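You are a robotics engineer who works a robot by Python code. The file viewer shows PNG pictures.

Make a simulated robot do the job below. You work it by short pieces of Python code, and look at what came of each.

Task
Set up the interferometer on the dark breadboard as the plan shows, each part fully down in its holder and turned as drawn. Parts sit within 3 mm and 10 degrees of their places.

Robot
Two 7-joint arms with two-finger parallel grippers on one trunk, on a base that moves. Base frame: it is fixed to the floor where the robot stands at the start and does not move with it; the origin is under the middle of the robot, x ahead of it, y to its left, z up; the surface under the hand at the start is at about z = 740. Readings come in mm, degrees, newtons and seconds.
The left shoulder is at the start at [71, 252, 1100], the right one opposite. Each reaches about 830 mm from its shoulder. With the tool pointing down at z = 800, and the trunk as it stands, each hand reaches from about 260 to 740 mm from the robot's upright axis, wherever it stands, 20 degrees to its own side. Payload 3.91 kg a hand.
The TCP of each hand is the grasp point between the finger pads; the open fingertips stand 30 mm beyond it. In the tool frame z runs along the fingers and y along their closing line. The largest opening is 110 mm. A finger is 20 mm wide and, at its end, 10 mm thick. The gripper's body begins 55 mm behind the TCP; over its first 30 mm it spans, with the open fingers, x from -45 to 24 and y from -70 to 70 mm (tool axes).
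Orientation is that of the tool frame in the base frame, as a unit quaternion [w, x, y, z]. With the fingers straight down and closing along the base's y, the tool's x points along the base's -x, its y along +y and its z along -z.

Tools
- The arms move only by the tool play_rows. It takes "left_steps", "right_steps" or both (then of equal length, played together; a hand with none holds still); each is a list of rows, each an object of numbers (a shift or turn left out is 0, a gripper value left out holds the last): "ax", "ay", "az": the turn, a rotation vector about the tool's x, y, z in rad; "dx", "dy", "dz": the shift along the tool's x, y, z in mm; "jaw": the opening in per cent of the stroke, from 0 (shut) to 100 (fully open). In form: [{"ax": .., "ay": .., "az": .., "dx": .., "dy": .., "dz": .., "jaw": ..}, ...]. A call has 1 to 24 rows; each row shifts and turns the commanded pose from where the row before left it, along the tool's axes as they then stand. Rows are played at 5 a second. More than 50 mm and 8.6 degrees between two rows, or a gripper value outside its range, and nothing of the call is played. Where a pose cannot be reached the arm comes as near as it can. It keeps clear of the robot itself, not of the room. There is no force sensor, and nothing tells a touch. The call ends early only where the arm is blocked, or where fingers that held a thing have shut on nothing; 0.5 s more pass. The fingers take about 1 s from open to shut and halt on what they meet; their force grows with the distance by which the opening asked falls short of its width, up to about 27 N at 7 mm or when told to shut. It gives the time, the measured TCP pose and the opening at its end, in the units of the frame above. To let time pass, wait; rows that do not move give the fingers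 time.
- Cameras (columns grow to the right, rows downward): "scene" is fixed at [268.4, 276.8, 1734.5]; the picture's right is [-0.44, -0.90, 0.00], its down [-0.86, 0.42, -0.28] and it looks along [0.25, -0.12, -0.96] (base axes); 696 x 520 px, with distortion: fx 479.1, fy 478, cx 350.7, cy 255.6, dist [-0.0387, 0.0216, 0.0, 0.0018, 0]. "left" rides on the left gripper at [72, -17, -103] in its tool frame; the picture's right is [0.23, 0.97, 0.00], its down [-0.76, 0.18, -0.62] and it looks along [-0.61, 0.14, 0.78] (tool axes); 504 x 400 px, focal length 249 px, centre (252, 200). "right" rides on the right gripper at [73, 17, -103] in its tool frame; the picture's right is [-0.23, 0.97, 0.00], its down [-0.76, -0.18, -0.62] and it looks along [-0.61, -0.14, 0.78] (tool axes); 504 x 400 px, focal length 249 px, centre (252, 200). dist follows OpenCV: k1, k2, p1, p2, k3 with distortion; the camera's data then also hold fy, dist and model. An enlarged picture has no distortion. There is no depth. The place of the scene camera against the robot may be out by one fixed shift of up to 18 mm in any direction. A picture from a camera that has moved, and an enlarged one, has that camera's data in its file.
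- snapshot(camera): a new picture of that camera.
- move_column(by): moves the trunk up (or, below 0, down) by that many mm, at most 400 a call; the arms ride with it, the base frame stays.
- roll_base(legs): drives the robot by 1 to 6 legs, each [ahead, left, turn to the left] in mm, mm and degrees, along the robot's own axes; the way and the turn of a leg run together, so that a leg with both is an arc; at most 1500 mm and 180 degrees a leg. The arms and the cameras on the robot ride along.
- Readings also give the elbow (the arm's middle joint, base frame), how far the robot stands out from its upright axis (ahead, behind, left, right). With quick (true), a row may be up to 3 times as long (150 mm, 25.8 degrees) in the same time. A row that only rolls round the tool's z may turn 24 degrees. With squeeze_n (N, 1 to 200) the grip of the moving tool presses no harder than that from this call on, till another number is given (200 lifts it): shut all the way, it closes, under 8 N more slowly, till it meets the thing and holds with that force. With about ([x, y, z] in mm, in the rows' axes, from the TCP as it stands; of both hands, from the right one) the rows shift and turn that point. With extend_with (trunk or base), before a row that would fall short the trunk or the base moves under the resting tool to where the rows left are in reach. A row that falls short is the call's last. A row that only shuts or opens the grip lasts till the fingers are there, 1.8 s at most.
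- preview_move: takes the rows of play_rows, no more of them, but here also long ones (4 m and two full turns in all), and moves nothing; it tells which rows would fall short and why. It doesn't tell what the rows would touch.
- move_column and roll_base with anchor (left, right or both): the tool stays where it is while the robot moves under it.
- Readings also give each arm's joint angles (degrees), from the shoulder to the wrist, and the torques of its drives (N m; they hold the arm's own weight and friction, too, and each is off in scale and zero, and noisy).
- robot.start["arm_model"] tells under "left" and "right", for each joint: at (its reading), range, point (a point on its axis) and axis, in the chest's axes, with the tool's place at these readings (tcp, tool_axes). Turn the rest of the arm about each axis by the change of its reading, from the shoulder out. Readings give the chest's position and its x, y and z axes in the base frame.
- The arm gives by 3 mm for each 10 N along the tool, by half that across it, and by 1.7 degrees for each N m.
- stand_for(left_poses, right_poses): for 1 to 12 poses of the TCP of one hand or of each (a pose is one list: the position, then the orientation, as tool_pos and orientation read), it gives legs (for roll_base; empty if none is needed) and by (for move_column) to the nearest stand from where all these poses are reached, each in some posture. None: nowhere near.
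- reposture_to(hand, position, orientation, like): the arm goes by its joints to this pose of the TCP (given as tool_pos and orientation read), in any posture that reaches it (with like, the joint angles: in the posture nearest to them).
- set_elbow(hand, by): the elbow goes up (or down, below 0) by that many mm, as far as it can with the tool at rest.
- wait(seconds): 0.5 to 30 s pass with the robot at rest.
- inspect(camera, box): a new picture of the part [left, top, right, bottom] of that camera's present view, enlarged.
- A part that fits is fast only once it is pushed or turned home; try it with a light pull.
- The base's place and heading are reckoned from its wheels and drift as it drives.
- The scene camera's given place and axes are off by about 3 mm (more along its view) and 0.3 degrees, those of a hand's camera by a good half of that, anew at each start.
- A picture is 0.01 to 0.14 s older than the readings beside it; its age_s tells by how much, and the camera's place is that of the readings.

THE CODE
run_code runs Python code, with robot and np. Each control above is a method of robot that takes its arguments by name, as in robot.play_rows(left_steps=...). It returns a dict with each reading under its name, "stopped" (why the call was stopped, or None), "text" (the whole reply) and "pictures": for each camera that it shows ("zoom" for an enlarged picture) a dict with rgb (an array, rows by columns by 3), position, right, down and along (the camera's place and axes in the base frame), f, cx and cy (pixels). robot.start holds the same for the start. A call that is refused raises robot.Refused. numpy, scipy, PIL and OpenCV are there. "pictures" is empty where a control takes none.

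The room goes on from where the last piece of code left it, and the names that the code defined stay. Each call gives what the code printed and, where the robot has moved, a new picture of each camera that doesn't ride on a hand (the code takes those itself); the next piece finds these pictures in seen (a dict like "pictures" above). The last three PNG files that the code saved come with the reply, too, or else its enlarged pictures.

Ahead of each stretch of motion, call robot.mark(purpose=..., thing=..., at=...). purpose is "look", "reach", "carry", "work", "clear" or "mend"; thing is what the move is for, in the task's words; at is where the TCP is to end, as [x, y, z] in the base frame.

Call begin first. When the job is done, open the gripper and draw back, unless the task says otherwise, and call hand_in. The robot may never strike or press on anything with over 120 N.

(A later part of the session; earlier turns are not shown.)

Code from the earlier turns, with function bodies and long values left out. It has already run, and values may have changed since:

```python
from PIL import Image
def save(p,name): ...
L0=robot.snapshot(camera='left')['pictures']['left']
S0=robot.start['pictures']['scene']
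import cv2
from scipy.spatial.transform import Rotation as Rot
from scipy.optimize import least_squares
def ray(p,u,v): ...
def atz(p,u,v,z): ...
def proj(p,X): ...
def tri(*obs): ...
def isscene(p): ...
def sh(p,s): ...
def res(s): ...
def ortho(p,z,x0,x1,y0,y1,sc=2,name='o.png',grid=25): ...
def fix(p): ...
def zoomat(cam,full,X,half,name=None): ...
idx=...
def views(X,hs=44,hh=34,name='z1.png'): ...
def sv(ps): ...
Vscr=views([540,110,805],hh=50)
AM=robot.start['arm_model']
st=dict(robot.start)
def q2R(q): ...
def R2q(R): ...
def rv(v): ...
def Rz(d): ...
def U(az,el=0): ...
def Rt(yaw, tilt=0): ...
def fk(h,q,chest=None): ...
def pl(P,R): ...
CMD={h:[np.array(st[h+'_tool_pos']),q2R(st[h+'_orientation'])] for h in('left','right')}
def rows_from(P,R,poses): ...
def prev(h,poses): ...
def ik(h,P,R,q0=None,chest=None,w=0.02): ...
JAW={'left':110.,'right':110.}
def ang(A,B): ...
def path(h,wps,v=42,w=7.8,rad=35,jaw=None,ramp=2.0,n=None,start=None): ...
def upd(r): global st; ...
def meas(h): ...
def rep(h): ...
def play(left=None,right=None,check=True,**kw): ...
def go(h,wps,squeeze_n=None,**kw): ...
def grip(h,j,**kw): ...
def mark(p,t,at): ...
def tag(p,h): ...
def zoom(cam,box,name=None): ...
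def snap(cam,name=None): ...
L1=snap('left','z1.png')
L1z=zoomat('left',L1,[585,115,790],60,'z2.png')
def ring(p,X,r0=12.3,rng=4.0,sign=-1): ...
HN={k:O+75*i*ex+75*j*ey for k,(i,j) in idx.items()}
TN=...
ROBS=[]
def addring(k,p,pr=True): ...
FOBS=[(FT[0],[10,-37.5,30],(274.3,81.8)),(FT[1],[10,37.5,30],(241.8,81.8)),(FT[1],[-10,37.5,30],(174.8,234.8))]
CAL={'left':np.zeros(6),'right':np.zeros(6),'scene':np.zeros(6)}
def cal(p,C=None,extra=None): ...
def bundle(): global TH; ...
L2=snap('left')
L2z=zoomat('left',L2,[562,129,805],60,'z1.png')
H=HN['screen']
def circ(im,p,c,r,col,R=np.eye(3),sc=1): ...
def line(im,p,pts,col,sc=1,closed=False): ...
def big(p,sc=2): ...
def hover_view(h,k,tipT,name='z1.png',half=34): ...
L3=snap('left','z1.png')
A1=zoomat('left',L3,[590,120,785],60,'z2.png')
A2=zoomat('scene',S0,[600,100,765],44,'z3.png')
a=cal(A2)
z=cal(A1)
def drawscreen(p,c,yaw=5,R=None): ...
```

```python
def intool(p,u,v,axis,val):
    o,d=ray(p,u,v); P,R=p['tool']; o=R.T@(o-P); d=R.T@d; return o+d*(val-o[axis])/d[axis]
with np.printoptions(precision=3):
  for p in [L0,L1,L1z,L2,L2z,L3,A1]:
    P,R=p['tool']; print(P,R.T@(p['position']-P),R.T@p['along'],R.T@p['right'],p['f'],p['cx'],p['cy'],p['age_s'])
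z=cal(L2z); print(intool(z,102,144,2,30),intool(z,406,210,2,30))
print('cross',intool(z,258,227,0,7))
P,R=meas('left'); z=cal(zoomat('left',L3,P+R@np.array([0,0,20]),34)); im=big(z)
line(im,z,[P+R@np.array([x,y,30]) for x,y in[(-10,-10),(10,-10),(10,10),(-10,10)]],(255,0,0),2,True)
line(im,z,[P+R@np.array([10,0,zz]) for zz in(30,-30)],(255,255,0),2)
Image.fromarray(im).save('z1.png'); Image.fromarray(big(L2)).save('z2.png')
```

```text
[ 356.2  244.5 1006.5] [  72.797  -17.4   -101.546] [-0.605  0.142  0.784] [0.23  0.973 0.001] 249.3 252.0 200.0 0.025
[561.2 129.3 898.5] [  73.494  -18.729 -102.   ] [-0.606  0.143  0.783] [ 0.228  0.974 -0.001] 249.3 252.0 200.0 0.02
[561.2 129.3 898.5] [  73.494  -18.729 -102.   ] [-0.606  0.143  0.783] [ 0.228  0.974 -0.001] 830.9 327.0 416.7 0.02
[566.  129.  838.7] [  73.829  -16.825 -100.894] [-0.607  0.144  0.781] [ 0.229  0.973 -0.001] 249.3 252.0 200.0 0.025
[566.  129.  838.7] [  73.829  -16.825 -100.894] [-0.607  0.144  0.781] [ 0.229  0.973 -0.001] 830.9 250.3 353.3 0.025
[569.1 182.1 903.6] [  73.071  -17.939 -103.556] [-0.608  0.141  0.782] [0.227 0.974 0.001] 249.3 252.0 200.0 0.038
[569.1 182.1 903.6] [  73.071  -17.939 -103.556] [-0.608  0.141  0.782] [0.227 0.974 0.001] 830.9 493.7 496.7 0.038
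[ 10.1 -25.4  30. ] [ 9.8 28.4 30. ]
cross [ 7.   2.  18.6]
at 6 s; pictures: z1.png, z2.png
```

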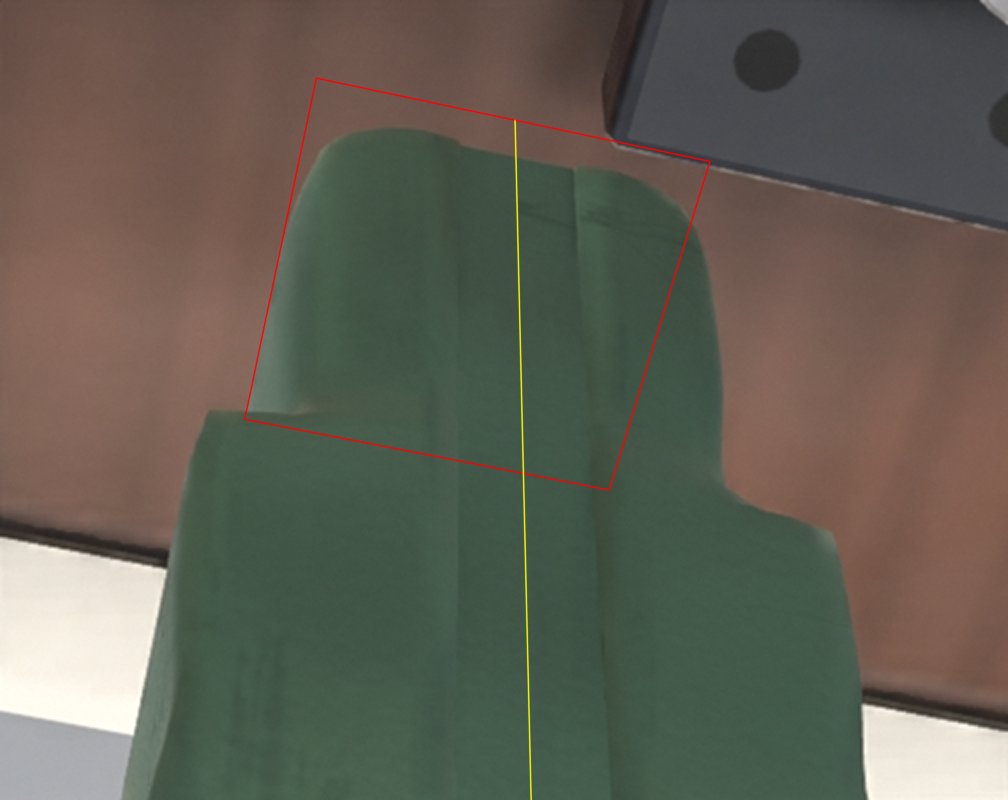

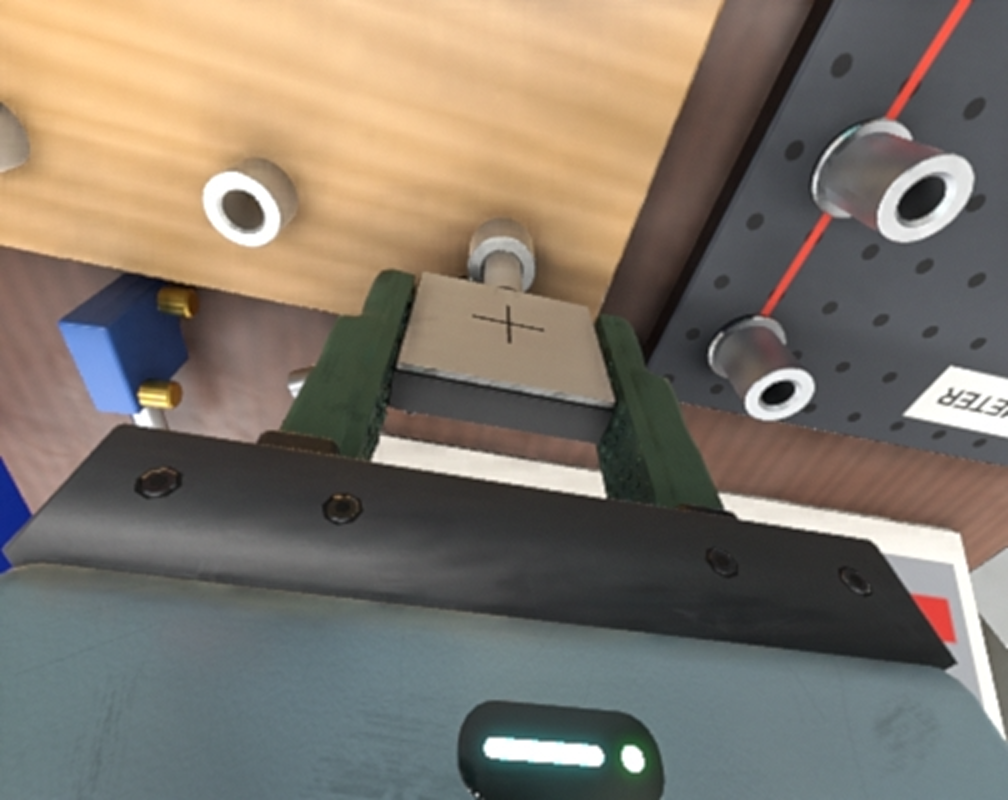

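```python
NOM={'left':(np.array([73.,-17.5,-102.3]),np.array([[.2285,.9735,0],[-.762,.1788,-.6225],[-.6065,.1425,.7825]]).T),
     'right':(np.array([73.,17,-103]),np.array([[-.23,.973,0],[-.76,-.18,-.62],[-.61,-.14,.78]]).T)}
NOM={h:(t,Rot.from_matrix(A).as_matrix()) for h,(t,A) in NOM.items()}
def toolest(p):
    if 'te' not in p:
        t,A=NOM[p['hand']]; Rc=Rot.from_matrix(np.array([p['right'],p['down'],p['along']]).T@A.T).as_matrix()
        R=Rot.from_matrix([Rc,p['tool'][1]]).mean().as_matrix(); p['te']=((p['tool'][0]+p['position']-R@t)/2,R)
    return p['te']
PE={}
key=lambda p:tuple(np.round(p.get('raw',p)['position'],0))
def cal(p,C=None,extra=None):
    C=C or CAL; p=p.get('raw',p); h=p.get('hand','scene'); c=C[h]
    if h=='scene':
        q=dict(p); q['position']=p['position']+c[:3]; W=rv(np.radians(c[3:]))
        for k in('right','down','along'): q[k]=W@p[k]
    else:
        P,R=toolest(p); q=dict(p); e=PE.get(key(p),np.zeros(6)) if extra is None else extra
        P=P+e[:3]; R=rv(np.radians(e[3:]))@R; t,A=NOM[h]; q['tool']=(P,R); q['position']=P+R@(t+c[:3])
        q['right'],q['down'],q['along']=(R@rv(np.radians(c[3:]))@A).T
    q['raw']=p; return q
FOBS+=[(z['raw'],[10,0,30],(258,78.8))]
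for k in ['lens','screen','FM']: addring(k,zoomat('left',L3,HN.get(k,TN.get(k)),36))
for k in ['lens','screen','FM']: addring(k,L2)
def bundle(pr=True):
    global TH
    tk=list(TN); pk=sorted({key(p) for k,p,uv in ROBS if 'hand' in p})
    def un(x):
        C={'left':x[:6],'right':x[6:12],'scene':x[12:18]}; b=x[18:23]
        H={k:b[:3]+b[4]*(i*U(b[3])+j*U(b[3]+90)) for k,(i,j) in idx.items()}
        T={k:np.r_[x[24+2*n:26+2*n],x[23]] for n,k in enumerate(tk)}; E=x[24+2*len(tk):].reshape(-1,6)
        return C,H,T,E
    def f(x):
        C,H,T,E=un(x); out=[]; HT={**H,**T}
        for k,p,uv in ROBS:
            o,d=ray(cal(p,C,E[pk.index(key(p))] if 'hand' in p else None),*uv); v=HT[k]-o; out+=list((v-d*(v@d))/0.15)
        for p,t,uv in FOBS:
            q=cal(p,C); o,d=ray(q,*uv); v=q['tool'][0]+q['tool'][1]@np.array(t)-o; out+=list((v-d*(v@d))/0.5)
        out+=list(C['left']/[1.5,1.5,1.5,.17,.17,.17])+list(C['right']/[1.5,1.5,1.5,.3,.3,.3])+list(C['scene']/[8,8,8,.3,.3,.3])+[(x[22]-75)/.05]+list((E/[.45,.45,.45,.07,.07,.07]).ravel())
        return np.array(out)
    x0=np.r_[CAL['left'],CAL['right'],CAL['scene'],HN['M1'],4.4,75,771,np.array([TN[k][:2] for k in tk]).ravel(),np.array([PE.get(k,np.zeros(6)) for k in pk]).ravel()]
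    s=least_squares(f,x0,loss='soft_l1',f_scale=2,max_nfev=12); C,H,T,E=un(s.x); CAL.update(C); HN.update(H); TN.update(T); TH=s.x[21]; PE.update(dict(zip(pk,E)))
    with np.printoptions(precision=2): print('cal',C,'board',s.x[18:24],'rms',np.sqrt(np.mean(s.fun**2)),'\nE',E if pr else '')
bundle()
print(intool(cal(L2z),102,144,2,30),intool(cal(L2z),406,210,2,30))
print('cross',tri((cal(Vscr[0]),282,225),(cal(Vscr[1]),285,271),(cal(L1z),322,171),(cal(A1),259,129)), 'FL',TN['FM']*2-TN['FR'])
mark('mend','screen',[566,128.5,833])
JAW['left']=0
pp=path('left',[([566,128.5,900],Rt(5),15),([566,128.5,833],Rt(5))],v=25)
pp=[(p,R,min(70,24*(i+1))) for i,(p,R,j) in enumerate(pp)]; print([(p.round(),j) for p,R,j in pp])
```

```text
lens left [499.5 236.7 788.2] d [ 0.1 -1.7] 12.46 0.053 True
screen left [574.5 242.5 788.2] d [ 0.4 -1.7] 12.53 0.047 True
FM left [573.1  37.7 771.1] d [ 0.8 -2.9] 12.11 0.008 True
lens left [498.5 238.  788.2] d [-0.9 -0.4] 12.57 0.101 True
screen left [573.2 243.8 788.2] d [-0.9 -0.4] 12.64 0.148 True
FM left [572.   40.3 771.1] d [-0.3 -0.3] 12.05 0.093 True
cal {'left': array([ 0.28,  0.48,  1.08, -0.16, -0.04,  0.06]), 'right': array([ 1.02, -0.5 ,  0.56,  0.08,  0.21, -0.1 ]), 'scene': array([ 2.66, -1.64,  2.24,  0.15,  0.09, -0.  ])} board [349.4  226.19 787.97   4.47  74.99 771.17] rms 0.2847524065218475 
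E [[-0.09 -0.04 -0.05 -0.    0.01  0.01]
 [-0.12  0.08  0.07  0.04  0.01 -0.04]
 [ 0.05  0.23 -0.14  0.    0.   -0.  ]
 [ 0.21 -0.45 -0.05 -0.02 -0.02  0.02]
 [-0.07  0.15  0.16  0.01 -0.    0.02]]
[  9.6 -27.4  30. ] [ 9.4 26.7 30. ]
cross (array([559. , 127.7, 819.8]), array([0.3, 0.4, 0.1, 0.6])) FL [565.1 128.3 771.2]
[(array([569., 176., 903.]), 24), (array([568., 159., 902.]), 48), (array([566., 136., 899.]), 70), (array([566., 128., 879.]), 70), (array([566., 128., 856.]), 70), (array([566., 128., 839.]), 70), (array([566., 128., 833.]), 70)]
at 6 s; pictures: 098_zoom.png, 099_zoom.png, 100_zoom.png
```

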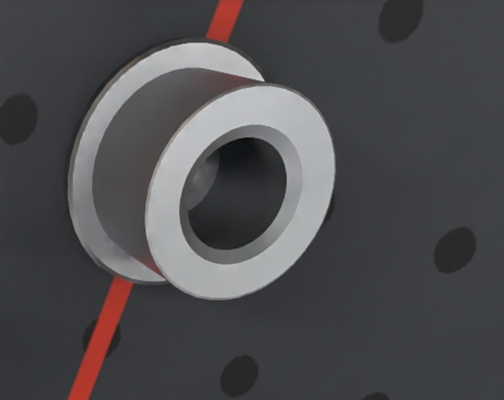

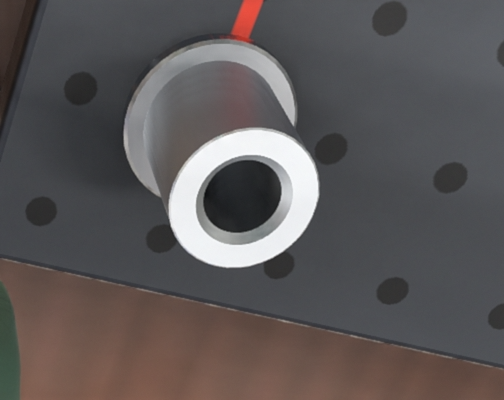

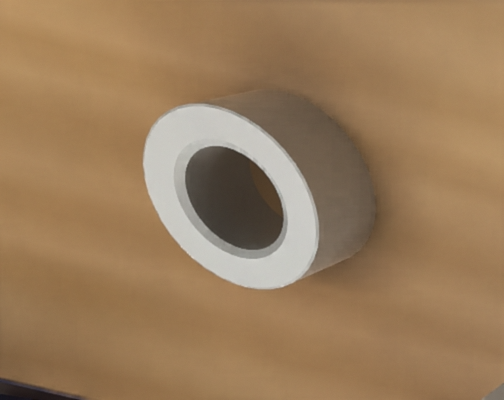

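```python
CMD['left']=list(cal(L3)['tool'])
mark('mend','screen',[565.5,128.2,833])
pp=path('left',[([565.5,128.2,900],Rt(5),15),([565.5,128.2,833],Rt(5))],v=20)
play(left=[(p,R,70) for p,R,j in pp])
grip('left',0)
L4=snap('left'); L4z=zoomat('left',L4,[562,129,795],50,'z1.png'); G_scr=cal(L4)['tool']
go('left',[([565.5,128.2,841],Rt(5))],n=3,jaw=0)
L5=snap('left'); L5z=zoomat('left',L5,[562,129,803],50,'z2.png')
```

```text
left t 7.9 pos [565.4 128.2 833. ] err [-0.1  0.   0. ] rot err [-0.1 -0.  -0.2] jaw 70.1 
  q [106.8, 26.1, -84.1, 83.9, -101.4, 88.9, -117.8] tq [19.55, 0.65, 5.77, 1.46, -0.09, -0.21, -0.11] elbow [374.9, 371.3, 1034.2] chest [54.8, 0.5, 1111.6]  
left t 9.0 pos [565.4 128.1 833.1] err [-0.1 -0.1  0.1] rot err [-0.1 -0.  -0.2] jaw 53.3 
  q [106.8, 26.1, -84.1, 83.9, -101.4, 88.9, -117.8] tq [20.21, 0.67, 5.85, 1.04, 0.03, -0.04, -0.05] elbow [374.9, 371.3, 1034.2] chest [54.8, 0.5, 1111.6]  
left t 9.9 pos [565.5 128.2 840.5] err [ 0.   0.  -0.5] rot err [-0.1 -0.  -0.2] jaw 53.3 
  q [107.3, 26.2, -83.8, 84.3, -100.9, 89.6, -117.6] tq [20.89, 0.42, 6.11, 1.14, 0.07, -0.04, -0.03] elbow [375.1, 370.3, 1037.5] chest [54.9, 0.5, 1111.6]
at 10 s; pictures: scene, z1.png, z2.png
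```

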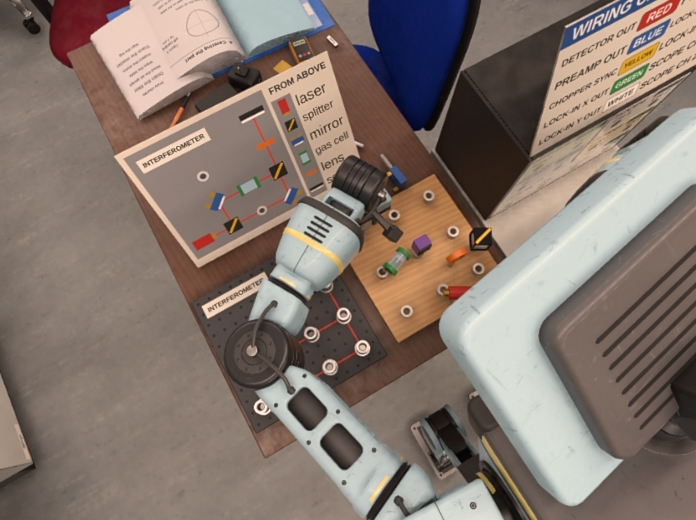

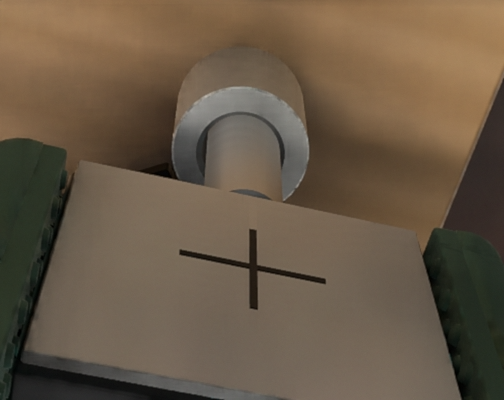

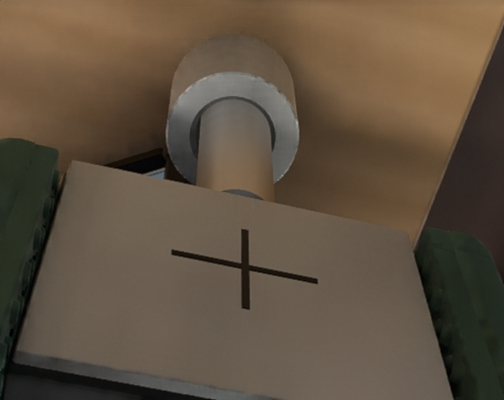

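```python
H=HN['screen']; mark('carry','screen',[H[0],H[1],836])
def chain(h,*segs):
    out=[]; s=CMD[h]
    for wps,kw in segs:
        out+=path(h,wps,start=s,**kw); s=[out[-1][0],out[-1][1]]
    return out
P0,R0_=CMD['left']
up=[(P0+[0,0,d],R0_,0) for d in (3,9,16,25)]
pp=up+path('left',[([565.5,128.2,892],Rt(5),20),([H[0],H[1],892],Rt(TH),20),([H[0],H[1],876],Rt(TH))],v=28,start=[up[-1][0],R0_],jaw=0)
play(left=pp)
L6,L6z=hover_view('left','screen',[0,0,81])
```

```text
left t 12.5 pos [574.6 243.7 876.8] err [ 0.9 -0.   0.8] rot err [-0.1 -0.   0.3] jaw 53.3 
  q [109.5, 40.3, -80.6, 87.1, -97.7, 92.4, -129.2] tq [19.25, 1.55, 6.11, 0.83, -0.09, -0.14, -0.03] elbow [339.7, 445.7, 1058.9] chest [55.0, 0.5, 1111.6]  
tip [574.6 243.5 795.8] holder [573.7 243.7 788. ]
at 13 s; pictures: scene, z1.png
```

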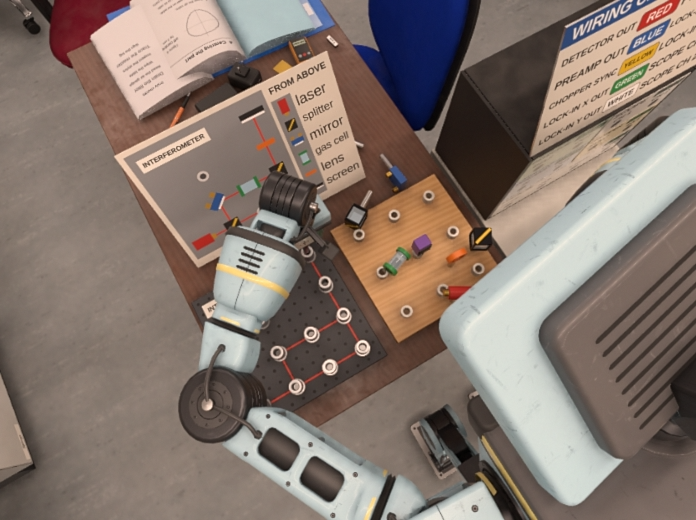

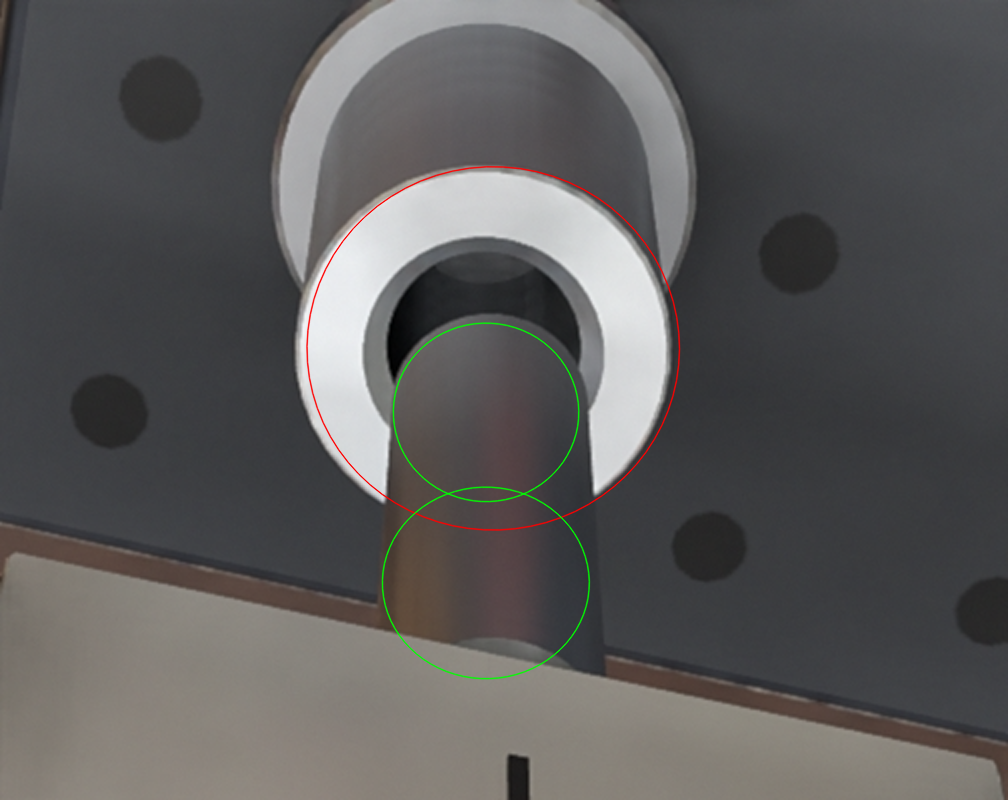

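```python
for zz in (750,753,756,760): print(zz,np.linalg.norm((atz(L6z,244,141,zz)-H)[:2]))
print('bore dia',np.linalg.norm(atz(L6z,194,172,786.5)-atz(L6z,290,172,786.5)))
A3=zoomat('scene',S0,[620,100,765],44,'z2.png'); A4=zoomat('left',L6,[620,100,765],50,'z3.png')
def force(h,a,b):
    q=b[h+'_joint angles']; P,R,_=fk(h,q); J=np.zeros((3,7))
    for i in range(7):
        q2=list(q); q2[i]+=0.01; J[:,i]=(fk(h,q2)[0]-P)/np.radians(0.01)/1000
    w=1/np.array([.4,.4,.3,.3,.08,.08,.06]); dt=np.array(b[h+'_joint torques'])-np.array(a[h+'_joint torques'])
    return -np.linalg.lstsq(J.T*w[:,None],dt*w,rcond=None)[0]
ref=dict(st)
P0,R0_=CMD['left']; P0=P0+[-0.2,-0.2,0]
play(left=[(P0-[0,0,d],R0_,0) for d in (3,7,11,16,23,30,36,40)]); print(force('left',ref,st))
L7=snap('left'); L7z=zoomat('left',L7,H+[-3.5,0,10],50,'z1.png')
```

```text
750 8.982803569355132
753 7.888182267736688
756 6.793754409528526
760 5.335023941963108
bore dia 12.862971033010473
left t 14.3 pos [573.7 243.2 837.9] err [ 0.2 -0.3  1.9] rot err [ 0.   0.  -0.1] jaw 53.3 
  q [106.0, 39.9, -81.9, 86.2, -100.3, 88.6, -129.9] tq [17.12, 0.41, 4.75, 0.65, 0.07, -0.32, -0.09] elbow [336.1, 442.7, 1038.2] chest [54.6, 0.5, 1111.6]  
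[-0.2  1.4  4.5]
at 14 s; pictures: scene, z2.png, z3.png, z1.png
```

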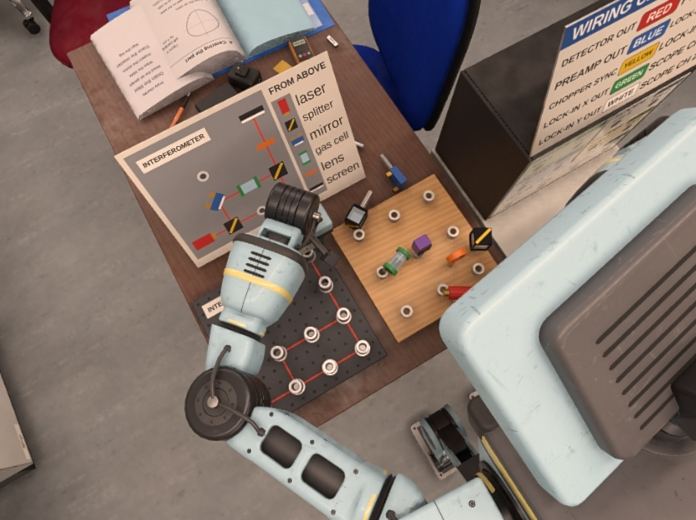

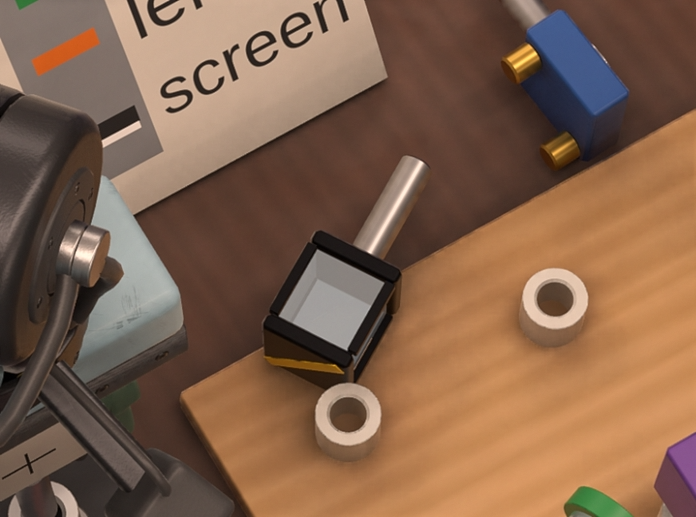

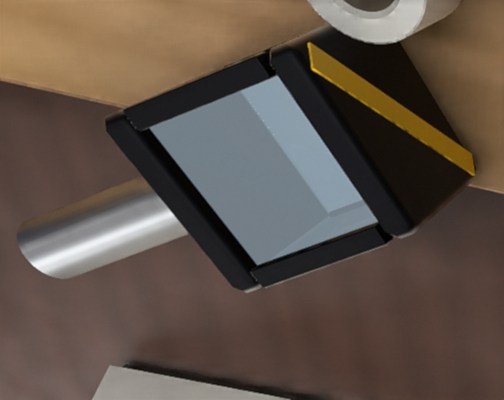

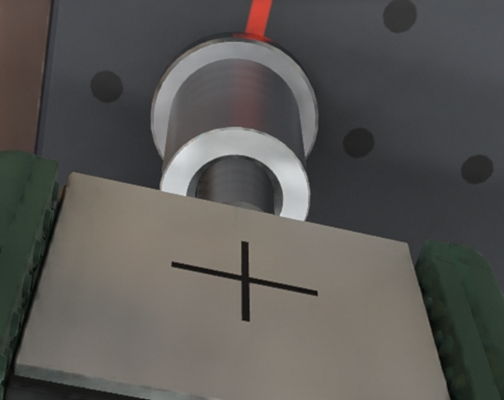

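```python
mark('work','screen',CMD['left'][0]-[0,0,3])
play(left=[(CMD['left'][0]-[0,0,3],R0_,0)]); print(force('left',ref,st))
L8=snap('left'); L8z=zoomat('left',L8,H+[-3.5,0,10],50,'z1.png')
print(intool(cal(L4z),253,268,0,7),intool(cal(L7z),245,280,0,7))
print(cal(L4)['tool'][0],cal(L7)['tool'][0],cal(L8)['tool'][0])
a=cal(A3); b=cal(A4)
print('corner bottom-far',tri((a,317,231),(b,243,289)))
print('corner bottom-near',tri((a,400,270),(b,107,122)))
print('corner top-far',tri((a,264,318),(b,397,235)))
print('corner top-near',tri((a,350,361),(b,278,52)))
print('stripe',tri((a,268,358),(b,474,166)),tri((a,342,370),(b,311,56)))
print('post end',tri((a,416,165),(b,43,249),(cal(A1),43,290)))
for nm,p,box in(('z2.png',A3,(240,140,460,400)),):
    Image.fromarray(np.clip(255*(p['rgb']/255.)**0.55,0,255).astype(np.uint8)).crop(box).resize((880,1040),Image.BICUBIC).save(nm)
Image.fromarray(np.clip(255*(big(A4)/255.)**0.55,0,255).astype(np.uint8)).save('z3.png')
```

```text
left t 14.8 pos [573.7 243.2 837.9] err [ 0.2 -0.3  4.9] rot err [ 0.   0.  -0.1] jaw 53.3 
  q [106.0, 39.8, -81.9, 85.9, -100.3, 88.6, -130.1] tq [14.24, 0.88, 2.9, 0.09, -0.11, -0.49, -0.12] elbow [337.6, 441.5, 1040.1] chest [53.2, 0.5, 1111.9]  
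[-1.4  1.2 10.8]
[ 7.  -0.  12.4] [ 7.  -0.  12.4]
[565.5 128.5 833.1] [574.2 243.2 837.7] [574.2 243.2 837.6]
corner bottom-far (array([628.1, 110. , 786.2]), array([0.1, 0.1]))
corner bottom-near (array([601.5,  89.2, 785. ]), array([0.2, 0.2]))
corner top-far (array([604.1, 142.4, 791.6]), array([0.2, 0.2]))
corner top-near (array([577.8, 121.3, 787.2]), array([0.2, 0.2]))
stripe (array([602.8, 142.4, 753. ]), array([0.2, 0.2])) (array([577.7, 124.8, 783.4]), array([0.7, 0.7]))
post end (array([640.4,  63.3, 772.5]), array([0.4, 0.4, 0.8]))
at 15 s; pictures: scene, z1.png, z2.png, z3.png
```

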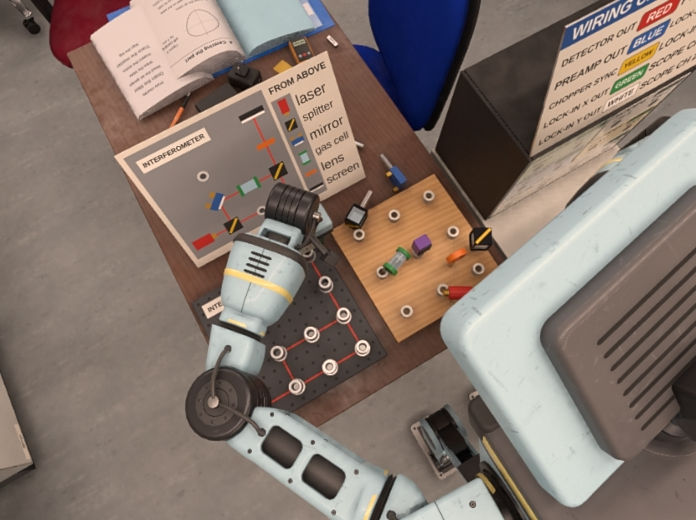

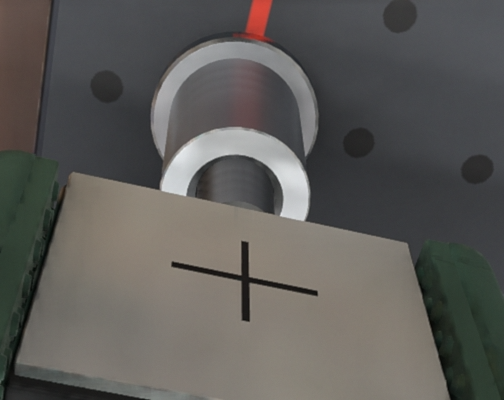

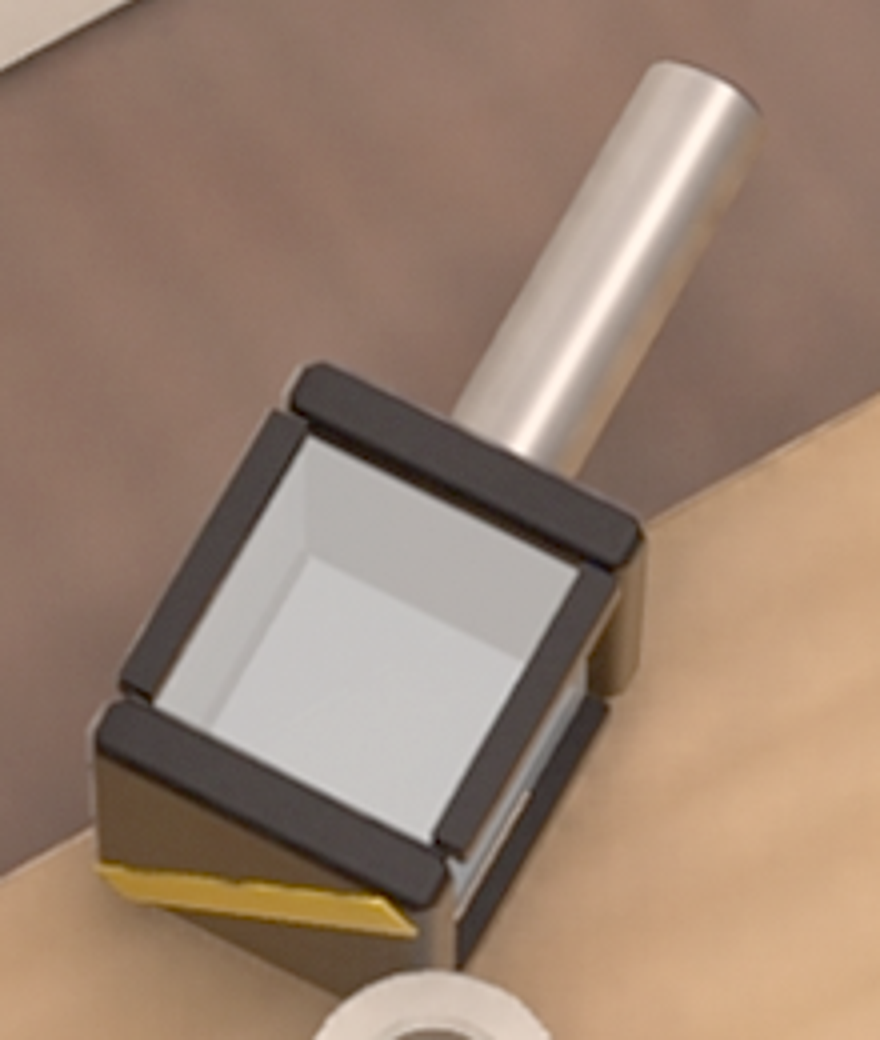

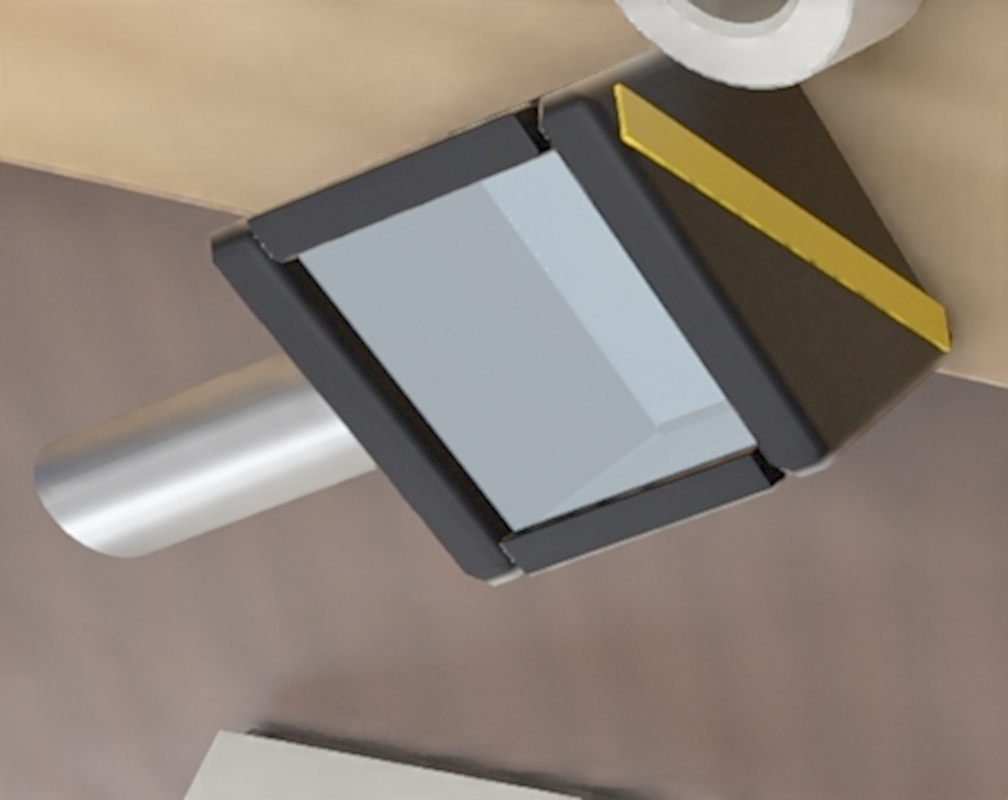

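```python
def tcp_for(c,R,back=16): return np.array(c,float)-R[:,2]*back
cA=np.array([602.9,115.7,771]); RA=Rt(-53,32); gA=tcp_for(cA,RA)
base=[([574,243,930],Rt(4)),(gA+[0,0,130],RA),(gA,RA),(gA+[0,0,150],RA)]
def iks(h,seq,q=None,pr=True,chest=None,start=None):
    q=np.array(st[h+'_joint angles']) if q is None else q; s=start or CMD[h]; out=[]
    for P,R in seq:
        em=0
        for p,r,_ in path(h,[(P,R)],start=s,v=80,w=20,ramp=0.01):
            q,e=ik(h,p,r,q,chest); em=max(e,em)
        s=[np.array(P,float),R]; out.append(q)
        if pr: print('  ',np.array(P),q,round(e,1),round(em,1),'elb',fk(h,q,chest)[2][3])
    return out
print(prev('left',base)['text']); qs=iks('left',base)
for k in('BS1','BS2'):
    for yaw in (TH,TH-180):
        R=Rt(yaw,-58); c=HN[k]+[0,0,37]; g=tcp_for(c,R)
        seq=[((gA+g)/2+[0,0,150],Rt((yaw-53)/2,-13)),(g+[0,0,60],R),(g,R)]
        print(k,yaw,prev('left',base+seq)['text']); iks('left',seq,qs[-1],start=list(base[-1]))
```

```text
left hand would fall short: row 2, 3, 4 (row 2: joint 7 at its end (1 is at the shoulder); short by 5.0 mm and 2.0 degrees; another posture of the arm reaches the last pose; with extend_with the robot looks for a place from which the rows are in reach)
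   [574 243 930] [ 114.    40.1  -78.5   87.6  -94.7   97.7 -129.3] 0.0 0.0 elb [ 343.3  444.3 1081.3]
   [597.8 122.5 914.6] [ 127.4   38.9 -105.3   98.   -90.2   47.  -172. ] 4.8 4.8 elb [ 346.   439.2 1132. ]
   [597.8 122.5 784.6] [ 124.8   30.8 -125.9   90.4  -90.3   25.  -172. ] 1.0 2.5 elb [ 369.2  402.  1111.4]
   [597.8 122.5 934.6] [ 127.4   39.5 -101.8   98.3  -89.9   50.5 -172. ] 5.6 5.6 elb [ 344.3  441.5 1133.2]
BS1 4.473417787811595 left hand would fall short: row 2, 3, 4 (row 2: joint 7 at its end (1 is at the shoulder); short by 5.0 mm and 2.0 degrees; another posture of the arm reaches the last pose; with extend_with the robot looks for a place from which the rows are in reach)
   [474.5 249.6 959. ] [ 140.9   44.2 -111.2  103.1  -69.9   92.2 -149.7] 0.0 0.0 elb [ 314.9  464.6 1185.5]
   [351.2 376.8 893.5] [ 131.3   58.2 -125.2   95.7  -50.9  111.4 -142.4] 0.0 0.0 elb [ 266.1  522.5 1124.9]
   [351.2 376.8 833.5] [ 124.    55.  -126.5   91.   -54.1  105.3 -146.8] 0.0 0.0 elb [ 282.   511.2 1100.2]
BS1 -175.5265822121884 left hand would fall short: row 2, 3, 4, 5, 6, 7 (row 2: joint 7 at its end (1 is at the shoulder); short by 5.0 mm and 2.0 degrees; the last pose is in reach with the trunk moved by 50.0 mm; with extend_with the robot looks for a place from which the rows are in reach)
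   [461.  248.6 959. ] [ 169.4   21.5 -147.   138.8 -107.7   57.3 -172. ] 110.2 110.2 elb [ 293.4  359.2 1327. ]
   [324.2 374.6 893.5] [ 131.7    5.5 -147.   144.  -120.2  115.  -172. ] 186.3 186.3 elb [ 401.2  268.4 1147.3]
   [324.2 374.6 833.5] [ 125.3    9.6 -147.   144.  -127.   115.  -172. ] 178.7 178.7 elb [ 402.2  292.1 1110.1]
BS2 4.473417787811595 left hand would fall short: row 2, 3, 4 (row 2: joint 7 at its end (1 is at the shoulder); short by 5.0 mm and 2.0 degrees; another posture of the arm reaches the last pose; with extend_with the robot looks for a place from which the rows are in reach)
   [517.7 177.8 959. ] [ 137.7   30.1 -109.2   89.6  -67.4   91.7 -149.2] 0.0 0.0 elb [ 360.8  394.9 1186.5]
   [437.7 233.1 893.5] [ 123.7   32.9 -116.9   76.9  -40.3  109.8 -135.6] 0.0 0.0 elb [ 364.7  410.9 1109.7]
   [437.7 233.1 833.5] [ 117.5   30.3 -118.3   71.8  -43.8  106.3 -140.2] 0.0 0.0 elb [ 370.5  397.4 1076.7]
BS2 -175.5265822121884 left hand would fall short: row 2, 3, 4, 5, 6, 7 (row 2: joint 7 at its end (1 is at the shoulder); short by 5.0 mm and 2.0 degrees; the last pose is in reach with the trunk moved by 50.0 mm; with extend_with the robot looks for a place from which the rows are in reach)
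   [504.2 176.7 959. ] [ 169.4   10.9 -147.   129.3 -104.9   45.8 -172. ] 108.6 108.6 elb [ 302.6  299.4 1337.9]
   [410.6 231.  893.5] [ 154.5  -16.6 -147.   144.  -124.4   89.2 -172. ] 97.9 97.9 elb [ 342.8  142.  1261.2]
   [410.6 231.  833.5] [ 139.7   -7.7 -147.   144.  -131.8  102.4 -172. ] 103.0 103.0 elb [ 386.9  191.8 1190.7]
at 15 s; pictures: scene
```

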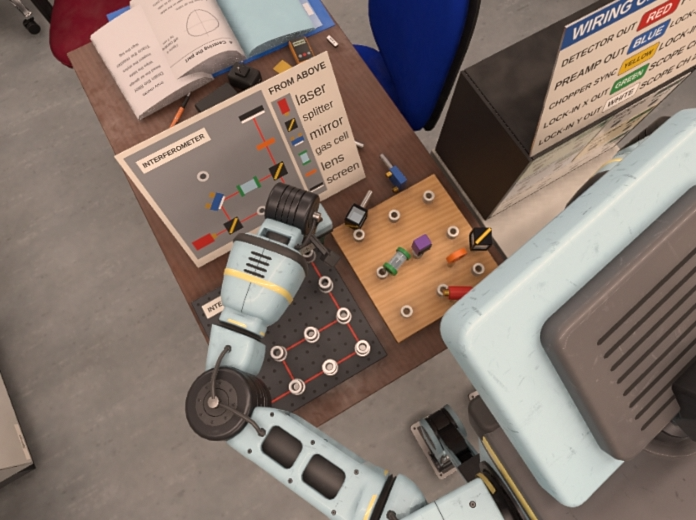

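```python
def scan(h,P,R,chest=None,n=40,seed=0):
    rg=np.array(AM[h]['range']); rs=np.random.RandomState(seed); out=[]
    for i in range(n):
        q0=rs.uniform(rg[:,0],rg[:,1]); q0[0]=rs.uniform(20,150); q0[2]=rs.uniform(-140,20)
        q,e=ik(h,np.array(P),R,q0,chest,w=0.001)
        if e<0.5: out.append((fk(h,q,chest)[2][3],q))
    out.sort(key=lambda x:(np.sign(x[1][5]),x[0][2])); return out
for e,q in scan('left',gA,RA): print(e,q)
for yaw,t in [(-53,32),(-50,32),(-47,32),(-53,25),(-53,38)]:
    R=Rt(yaw,t); g=tcp_for(cA,R)
    print(yaw,t,prev('left',[([574,243,900],Rt(4)),(g+[0,0,100],Rt(-35,15)),(g+[0,0,50],R),(g,R)])['text'])
```

```text
[253.4 214.4 825. ] [ 57.8  -6.5  -1.6  90.2  19.  -96.6 -43.6]
[264.9 295.2 833.6] [ 60.6   9.  -18.6  90.2  35.5 -88.8 -28.6]
[274.6 333.9 850.3] [ 63.9  16.6 -28.3  90.2  43.3 -83.2 -21.7]
[277.9 344.8 856.9] [ 65.3  18.7 -31.3  90.2  45.5 -81.3 -19.7]
[284.5 363.4 870.7] [ 68.   22.5 -37.3  90.2  49.5 -77.6 -16.3]
[312.7 414.5 938.4] [ 82.9  33.6 -62.9  90.2  62.9 -62.3  -5.5]
[313.6 415.5 940.8] [ 83.4  33.8 -63.8  90.2  63.3 -61.8  -5.2]
[314.9 416.9 944.2] [ 84.3  34.2 -65.   90.2  63.9 -61.   -4.8]
[317.3 419.3 950.7] [ 85.8  34.7 -67.4  90.2  64.9 -59.7  -4. ]
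[321.6 423.1 962.5] [ 88.7  35.6 -71.7  90.2  66.7 -57.2  -2.7]
[328.8 427.5 982.5] [ 93.6  36.6 -79.1  90.2  69.7 -53.1  -0.7]
[333.8 429.3 996.9] [ 97.2  37.1 -84.4  90.2  71.8 -50.1   0.6]
[ 342.9  429.6 1023.7] [104.   37.1 -94.3  90.2  75.7 -44.5   2.8]
[ 349.4  427.2 1044.1] [ 109.1   36.6 -101.8   90.2   78.7  -40.2    4.3]
[ 354.5  423.6 1060.3] [ 113.1   35.7 -107.6   90.2   81.2  -36.7    5.3]
[ 364.2  411.8 1092.9] [-59.3 147.   60.7  90.2  86.9 -29.4   6.6]
[ 364.2  411.7 1093. ] [ 120.7   33.  -119.4   90.2   87.   -29.3    6.7]
[303.  401.3 913.7] [  77.2   30.6  -53.8   90.2 -121.3   67.6  171.3]
[305.1 404.5 919. ] [  78.4   31.3  -55.7   90.2 -120.4   66.4  172. ]
[305.1 404.5 919. ] [  78.4   31.3  -55.7   90.2 -120.4   66.4  172. ]
[305.1 404.5 919. ] [  78.4   31.3  -55.7   90.2 -120.4   66.4  172. ]
[305.1 404.5 919. ] [  78.4   31.3  -55.7   90.2 -120.4   66.4  172. ]
[305.1 404.5 919. ] [  78.4   31.3  -55.7   90.2 -120.4   66.4  172. ]
[ 383.   350.4 1168.7] [ 136.2   19.9 -147.    90.2  -59.8    9.3  172. ]
[ 383.   350.4 1168.7] [ 136.2   19.9 -147.    90.2  -59.8    9.3  172. ]
-53 32 every row is in reach
-50 32 every row is in reach
-47 32 every row is in reach
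-53 25 left hand would fall short: row 3, 4 (row 3: joint 7 at its end (1 is at the shoulder); short by 5.0 mm and 2.0 degrees; another posture of the arm reaches the last pose; with extend_with the robot looks for a place from which the rows are in reach)
-53 38 every row is in reach
at 15 s; pictures: scene
```

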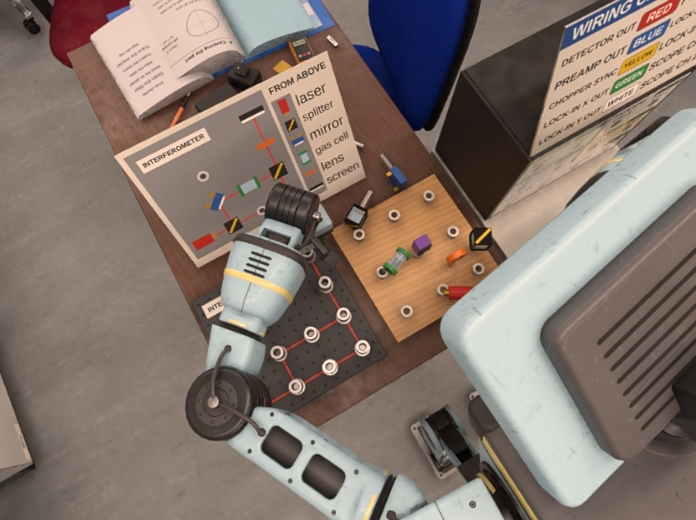

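```python
def box(im,p,P,R,lo,hi,col,sc=2):
    for ax in range(3):
        o=[i for i in range(3) if i!=ax]
        for s1 in(lo,hi):
            for s2 in(lo,hi):
                a=np.zeros(3);a[o[0]]=s1[o[0]];a[o[1]]=s2[o[1]];b=a.copy();a[ax]=lo[ax];b[ax]=hi[ax]
                line(im,p,[P+R@a,P+R@b],col,sc)
def drawhand(p,P,R):
    im=big(p); box(im,p,P,R,[-45,-70,-85],[24,70,-55],(255,0,0)); box(im,p,P,R,[58,-35,-130],[100,-2,-90],(0,255,0))
    for zz in(-135,-190): circ(im,p,P+R@np.array([0,0,zz]),38,(255,255,0),R,2)
    return im
Image.fromarray(drawhand(cal(A2),*cal(L3)['tool'])).save('z1.png')
p=cal(zoomat('scene',S0,[560,250,950],60)); Image.fromarray(drawhand(p,*meas('left'))).save('z2.png')
```

```text
at 15 s; pictures: z1.png, z2.png
```

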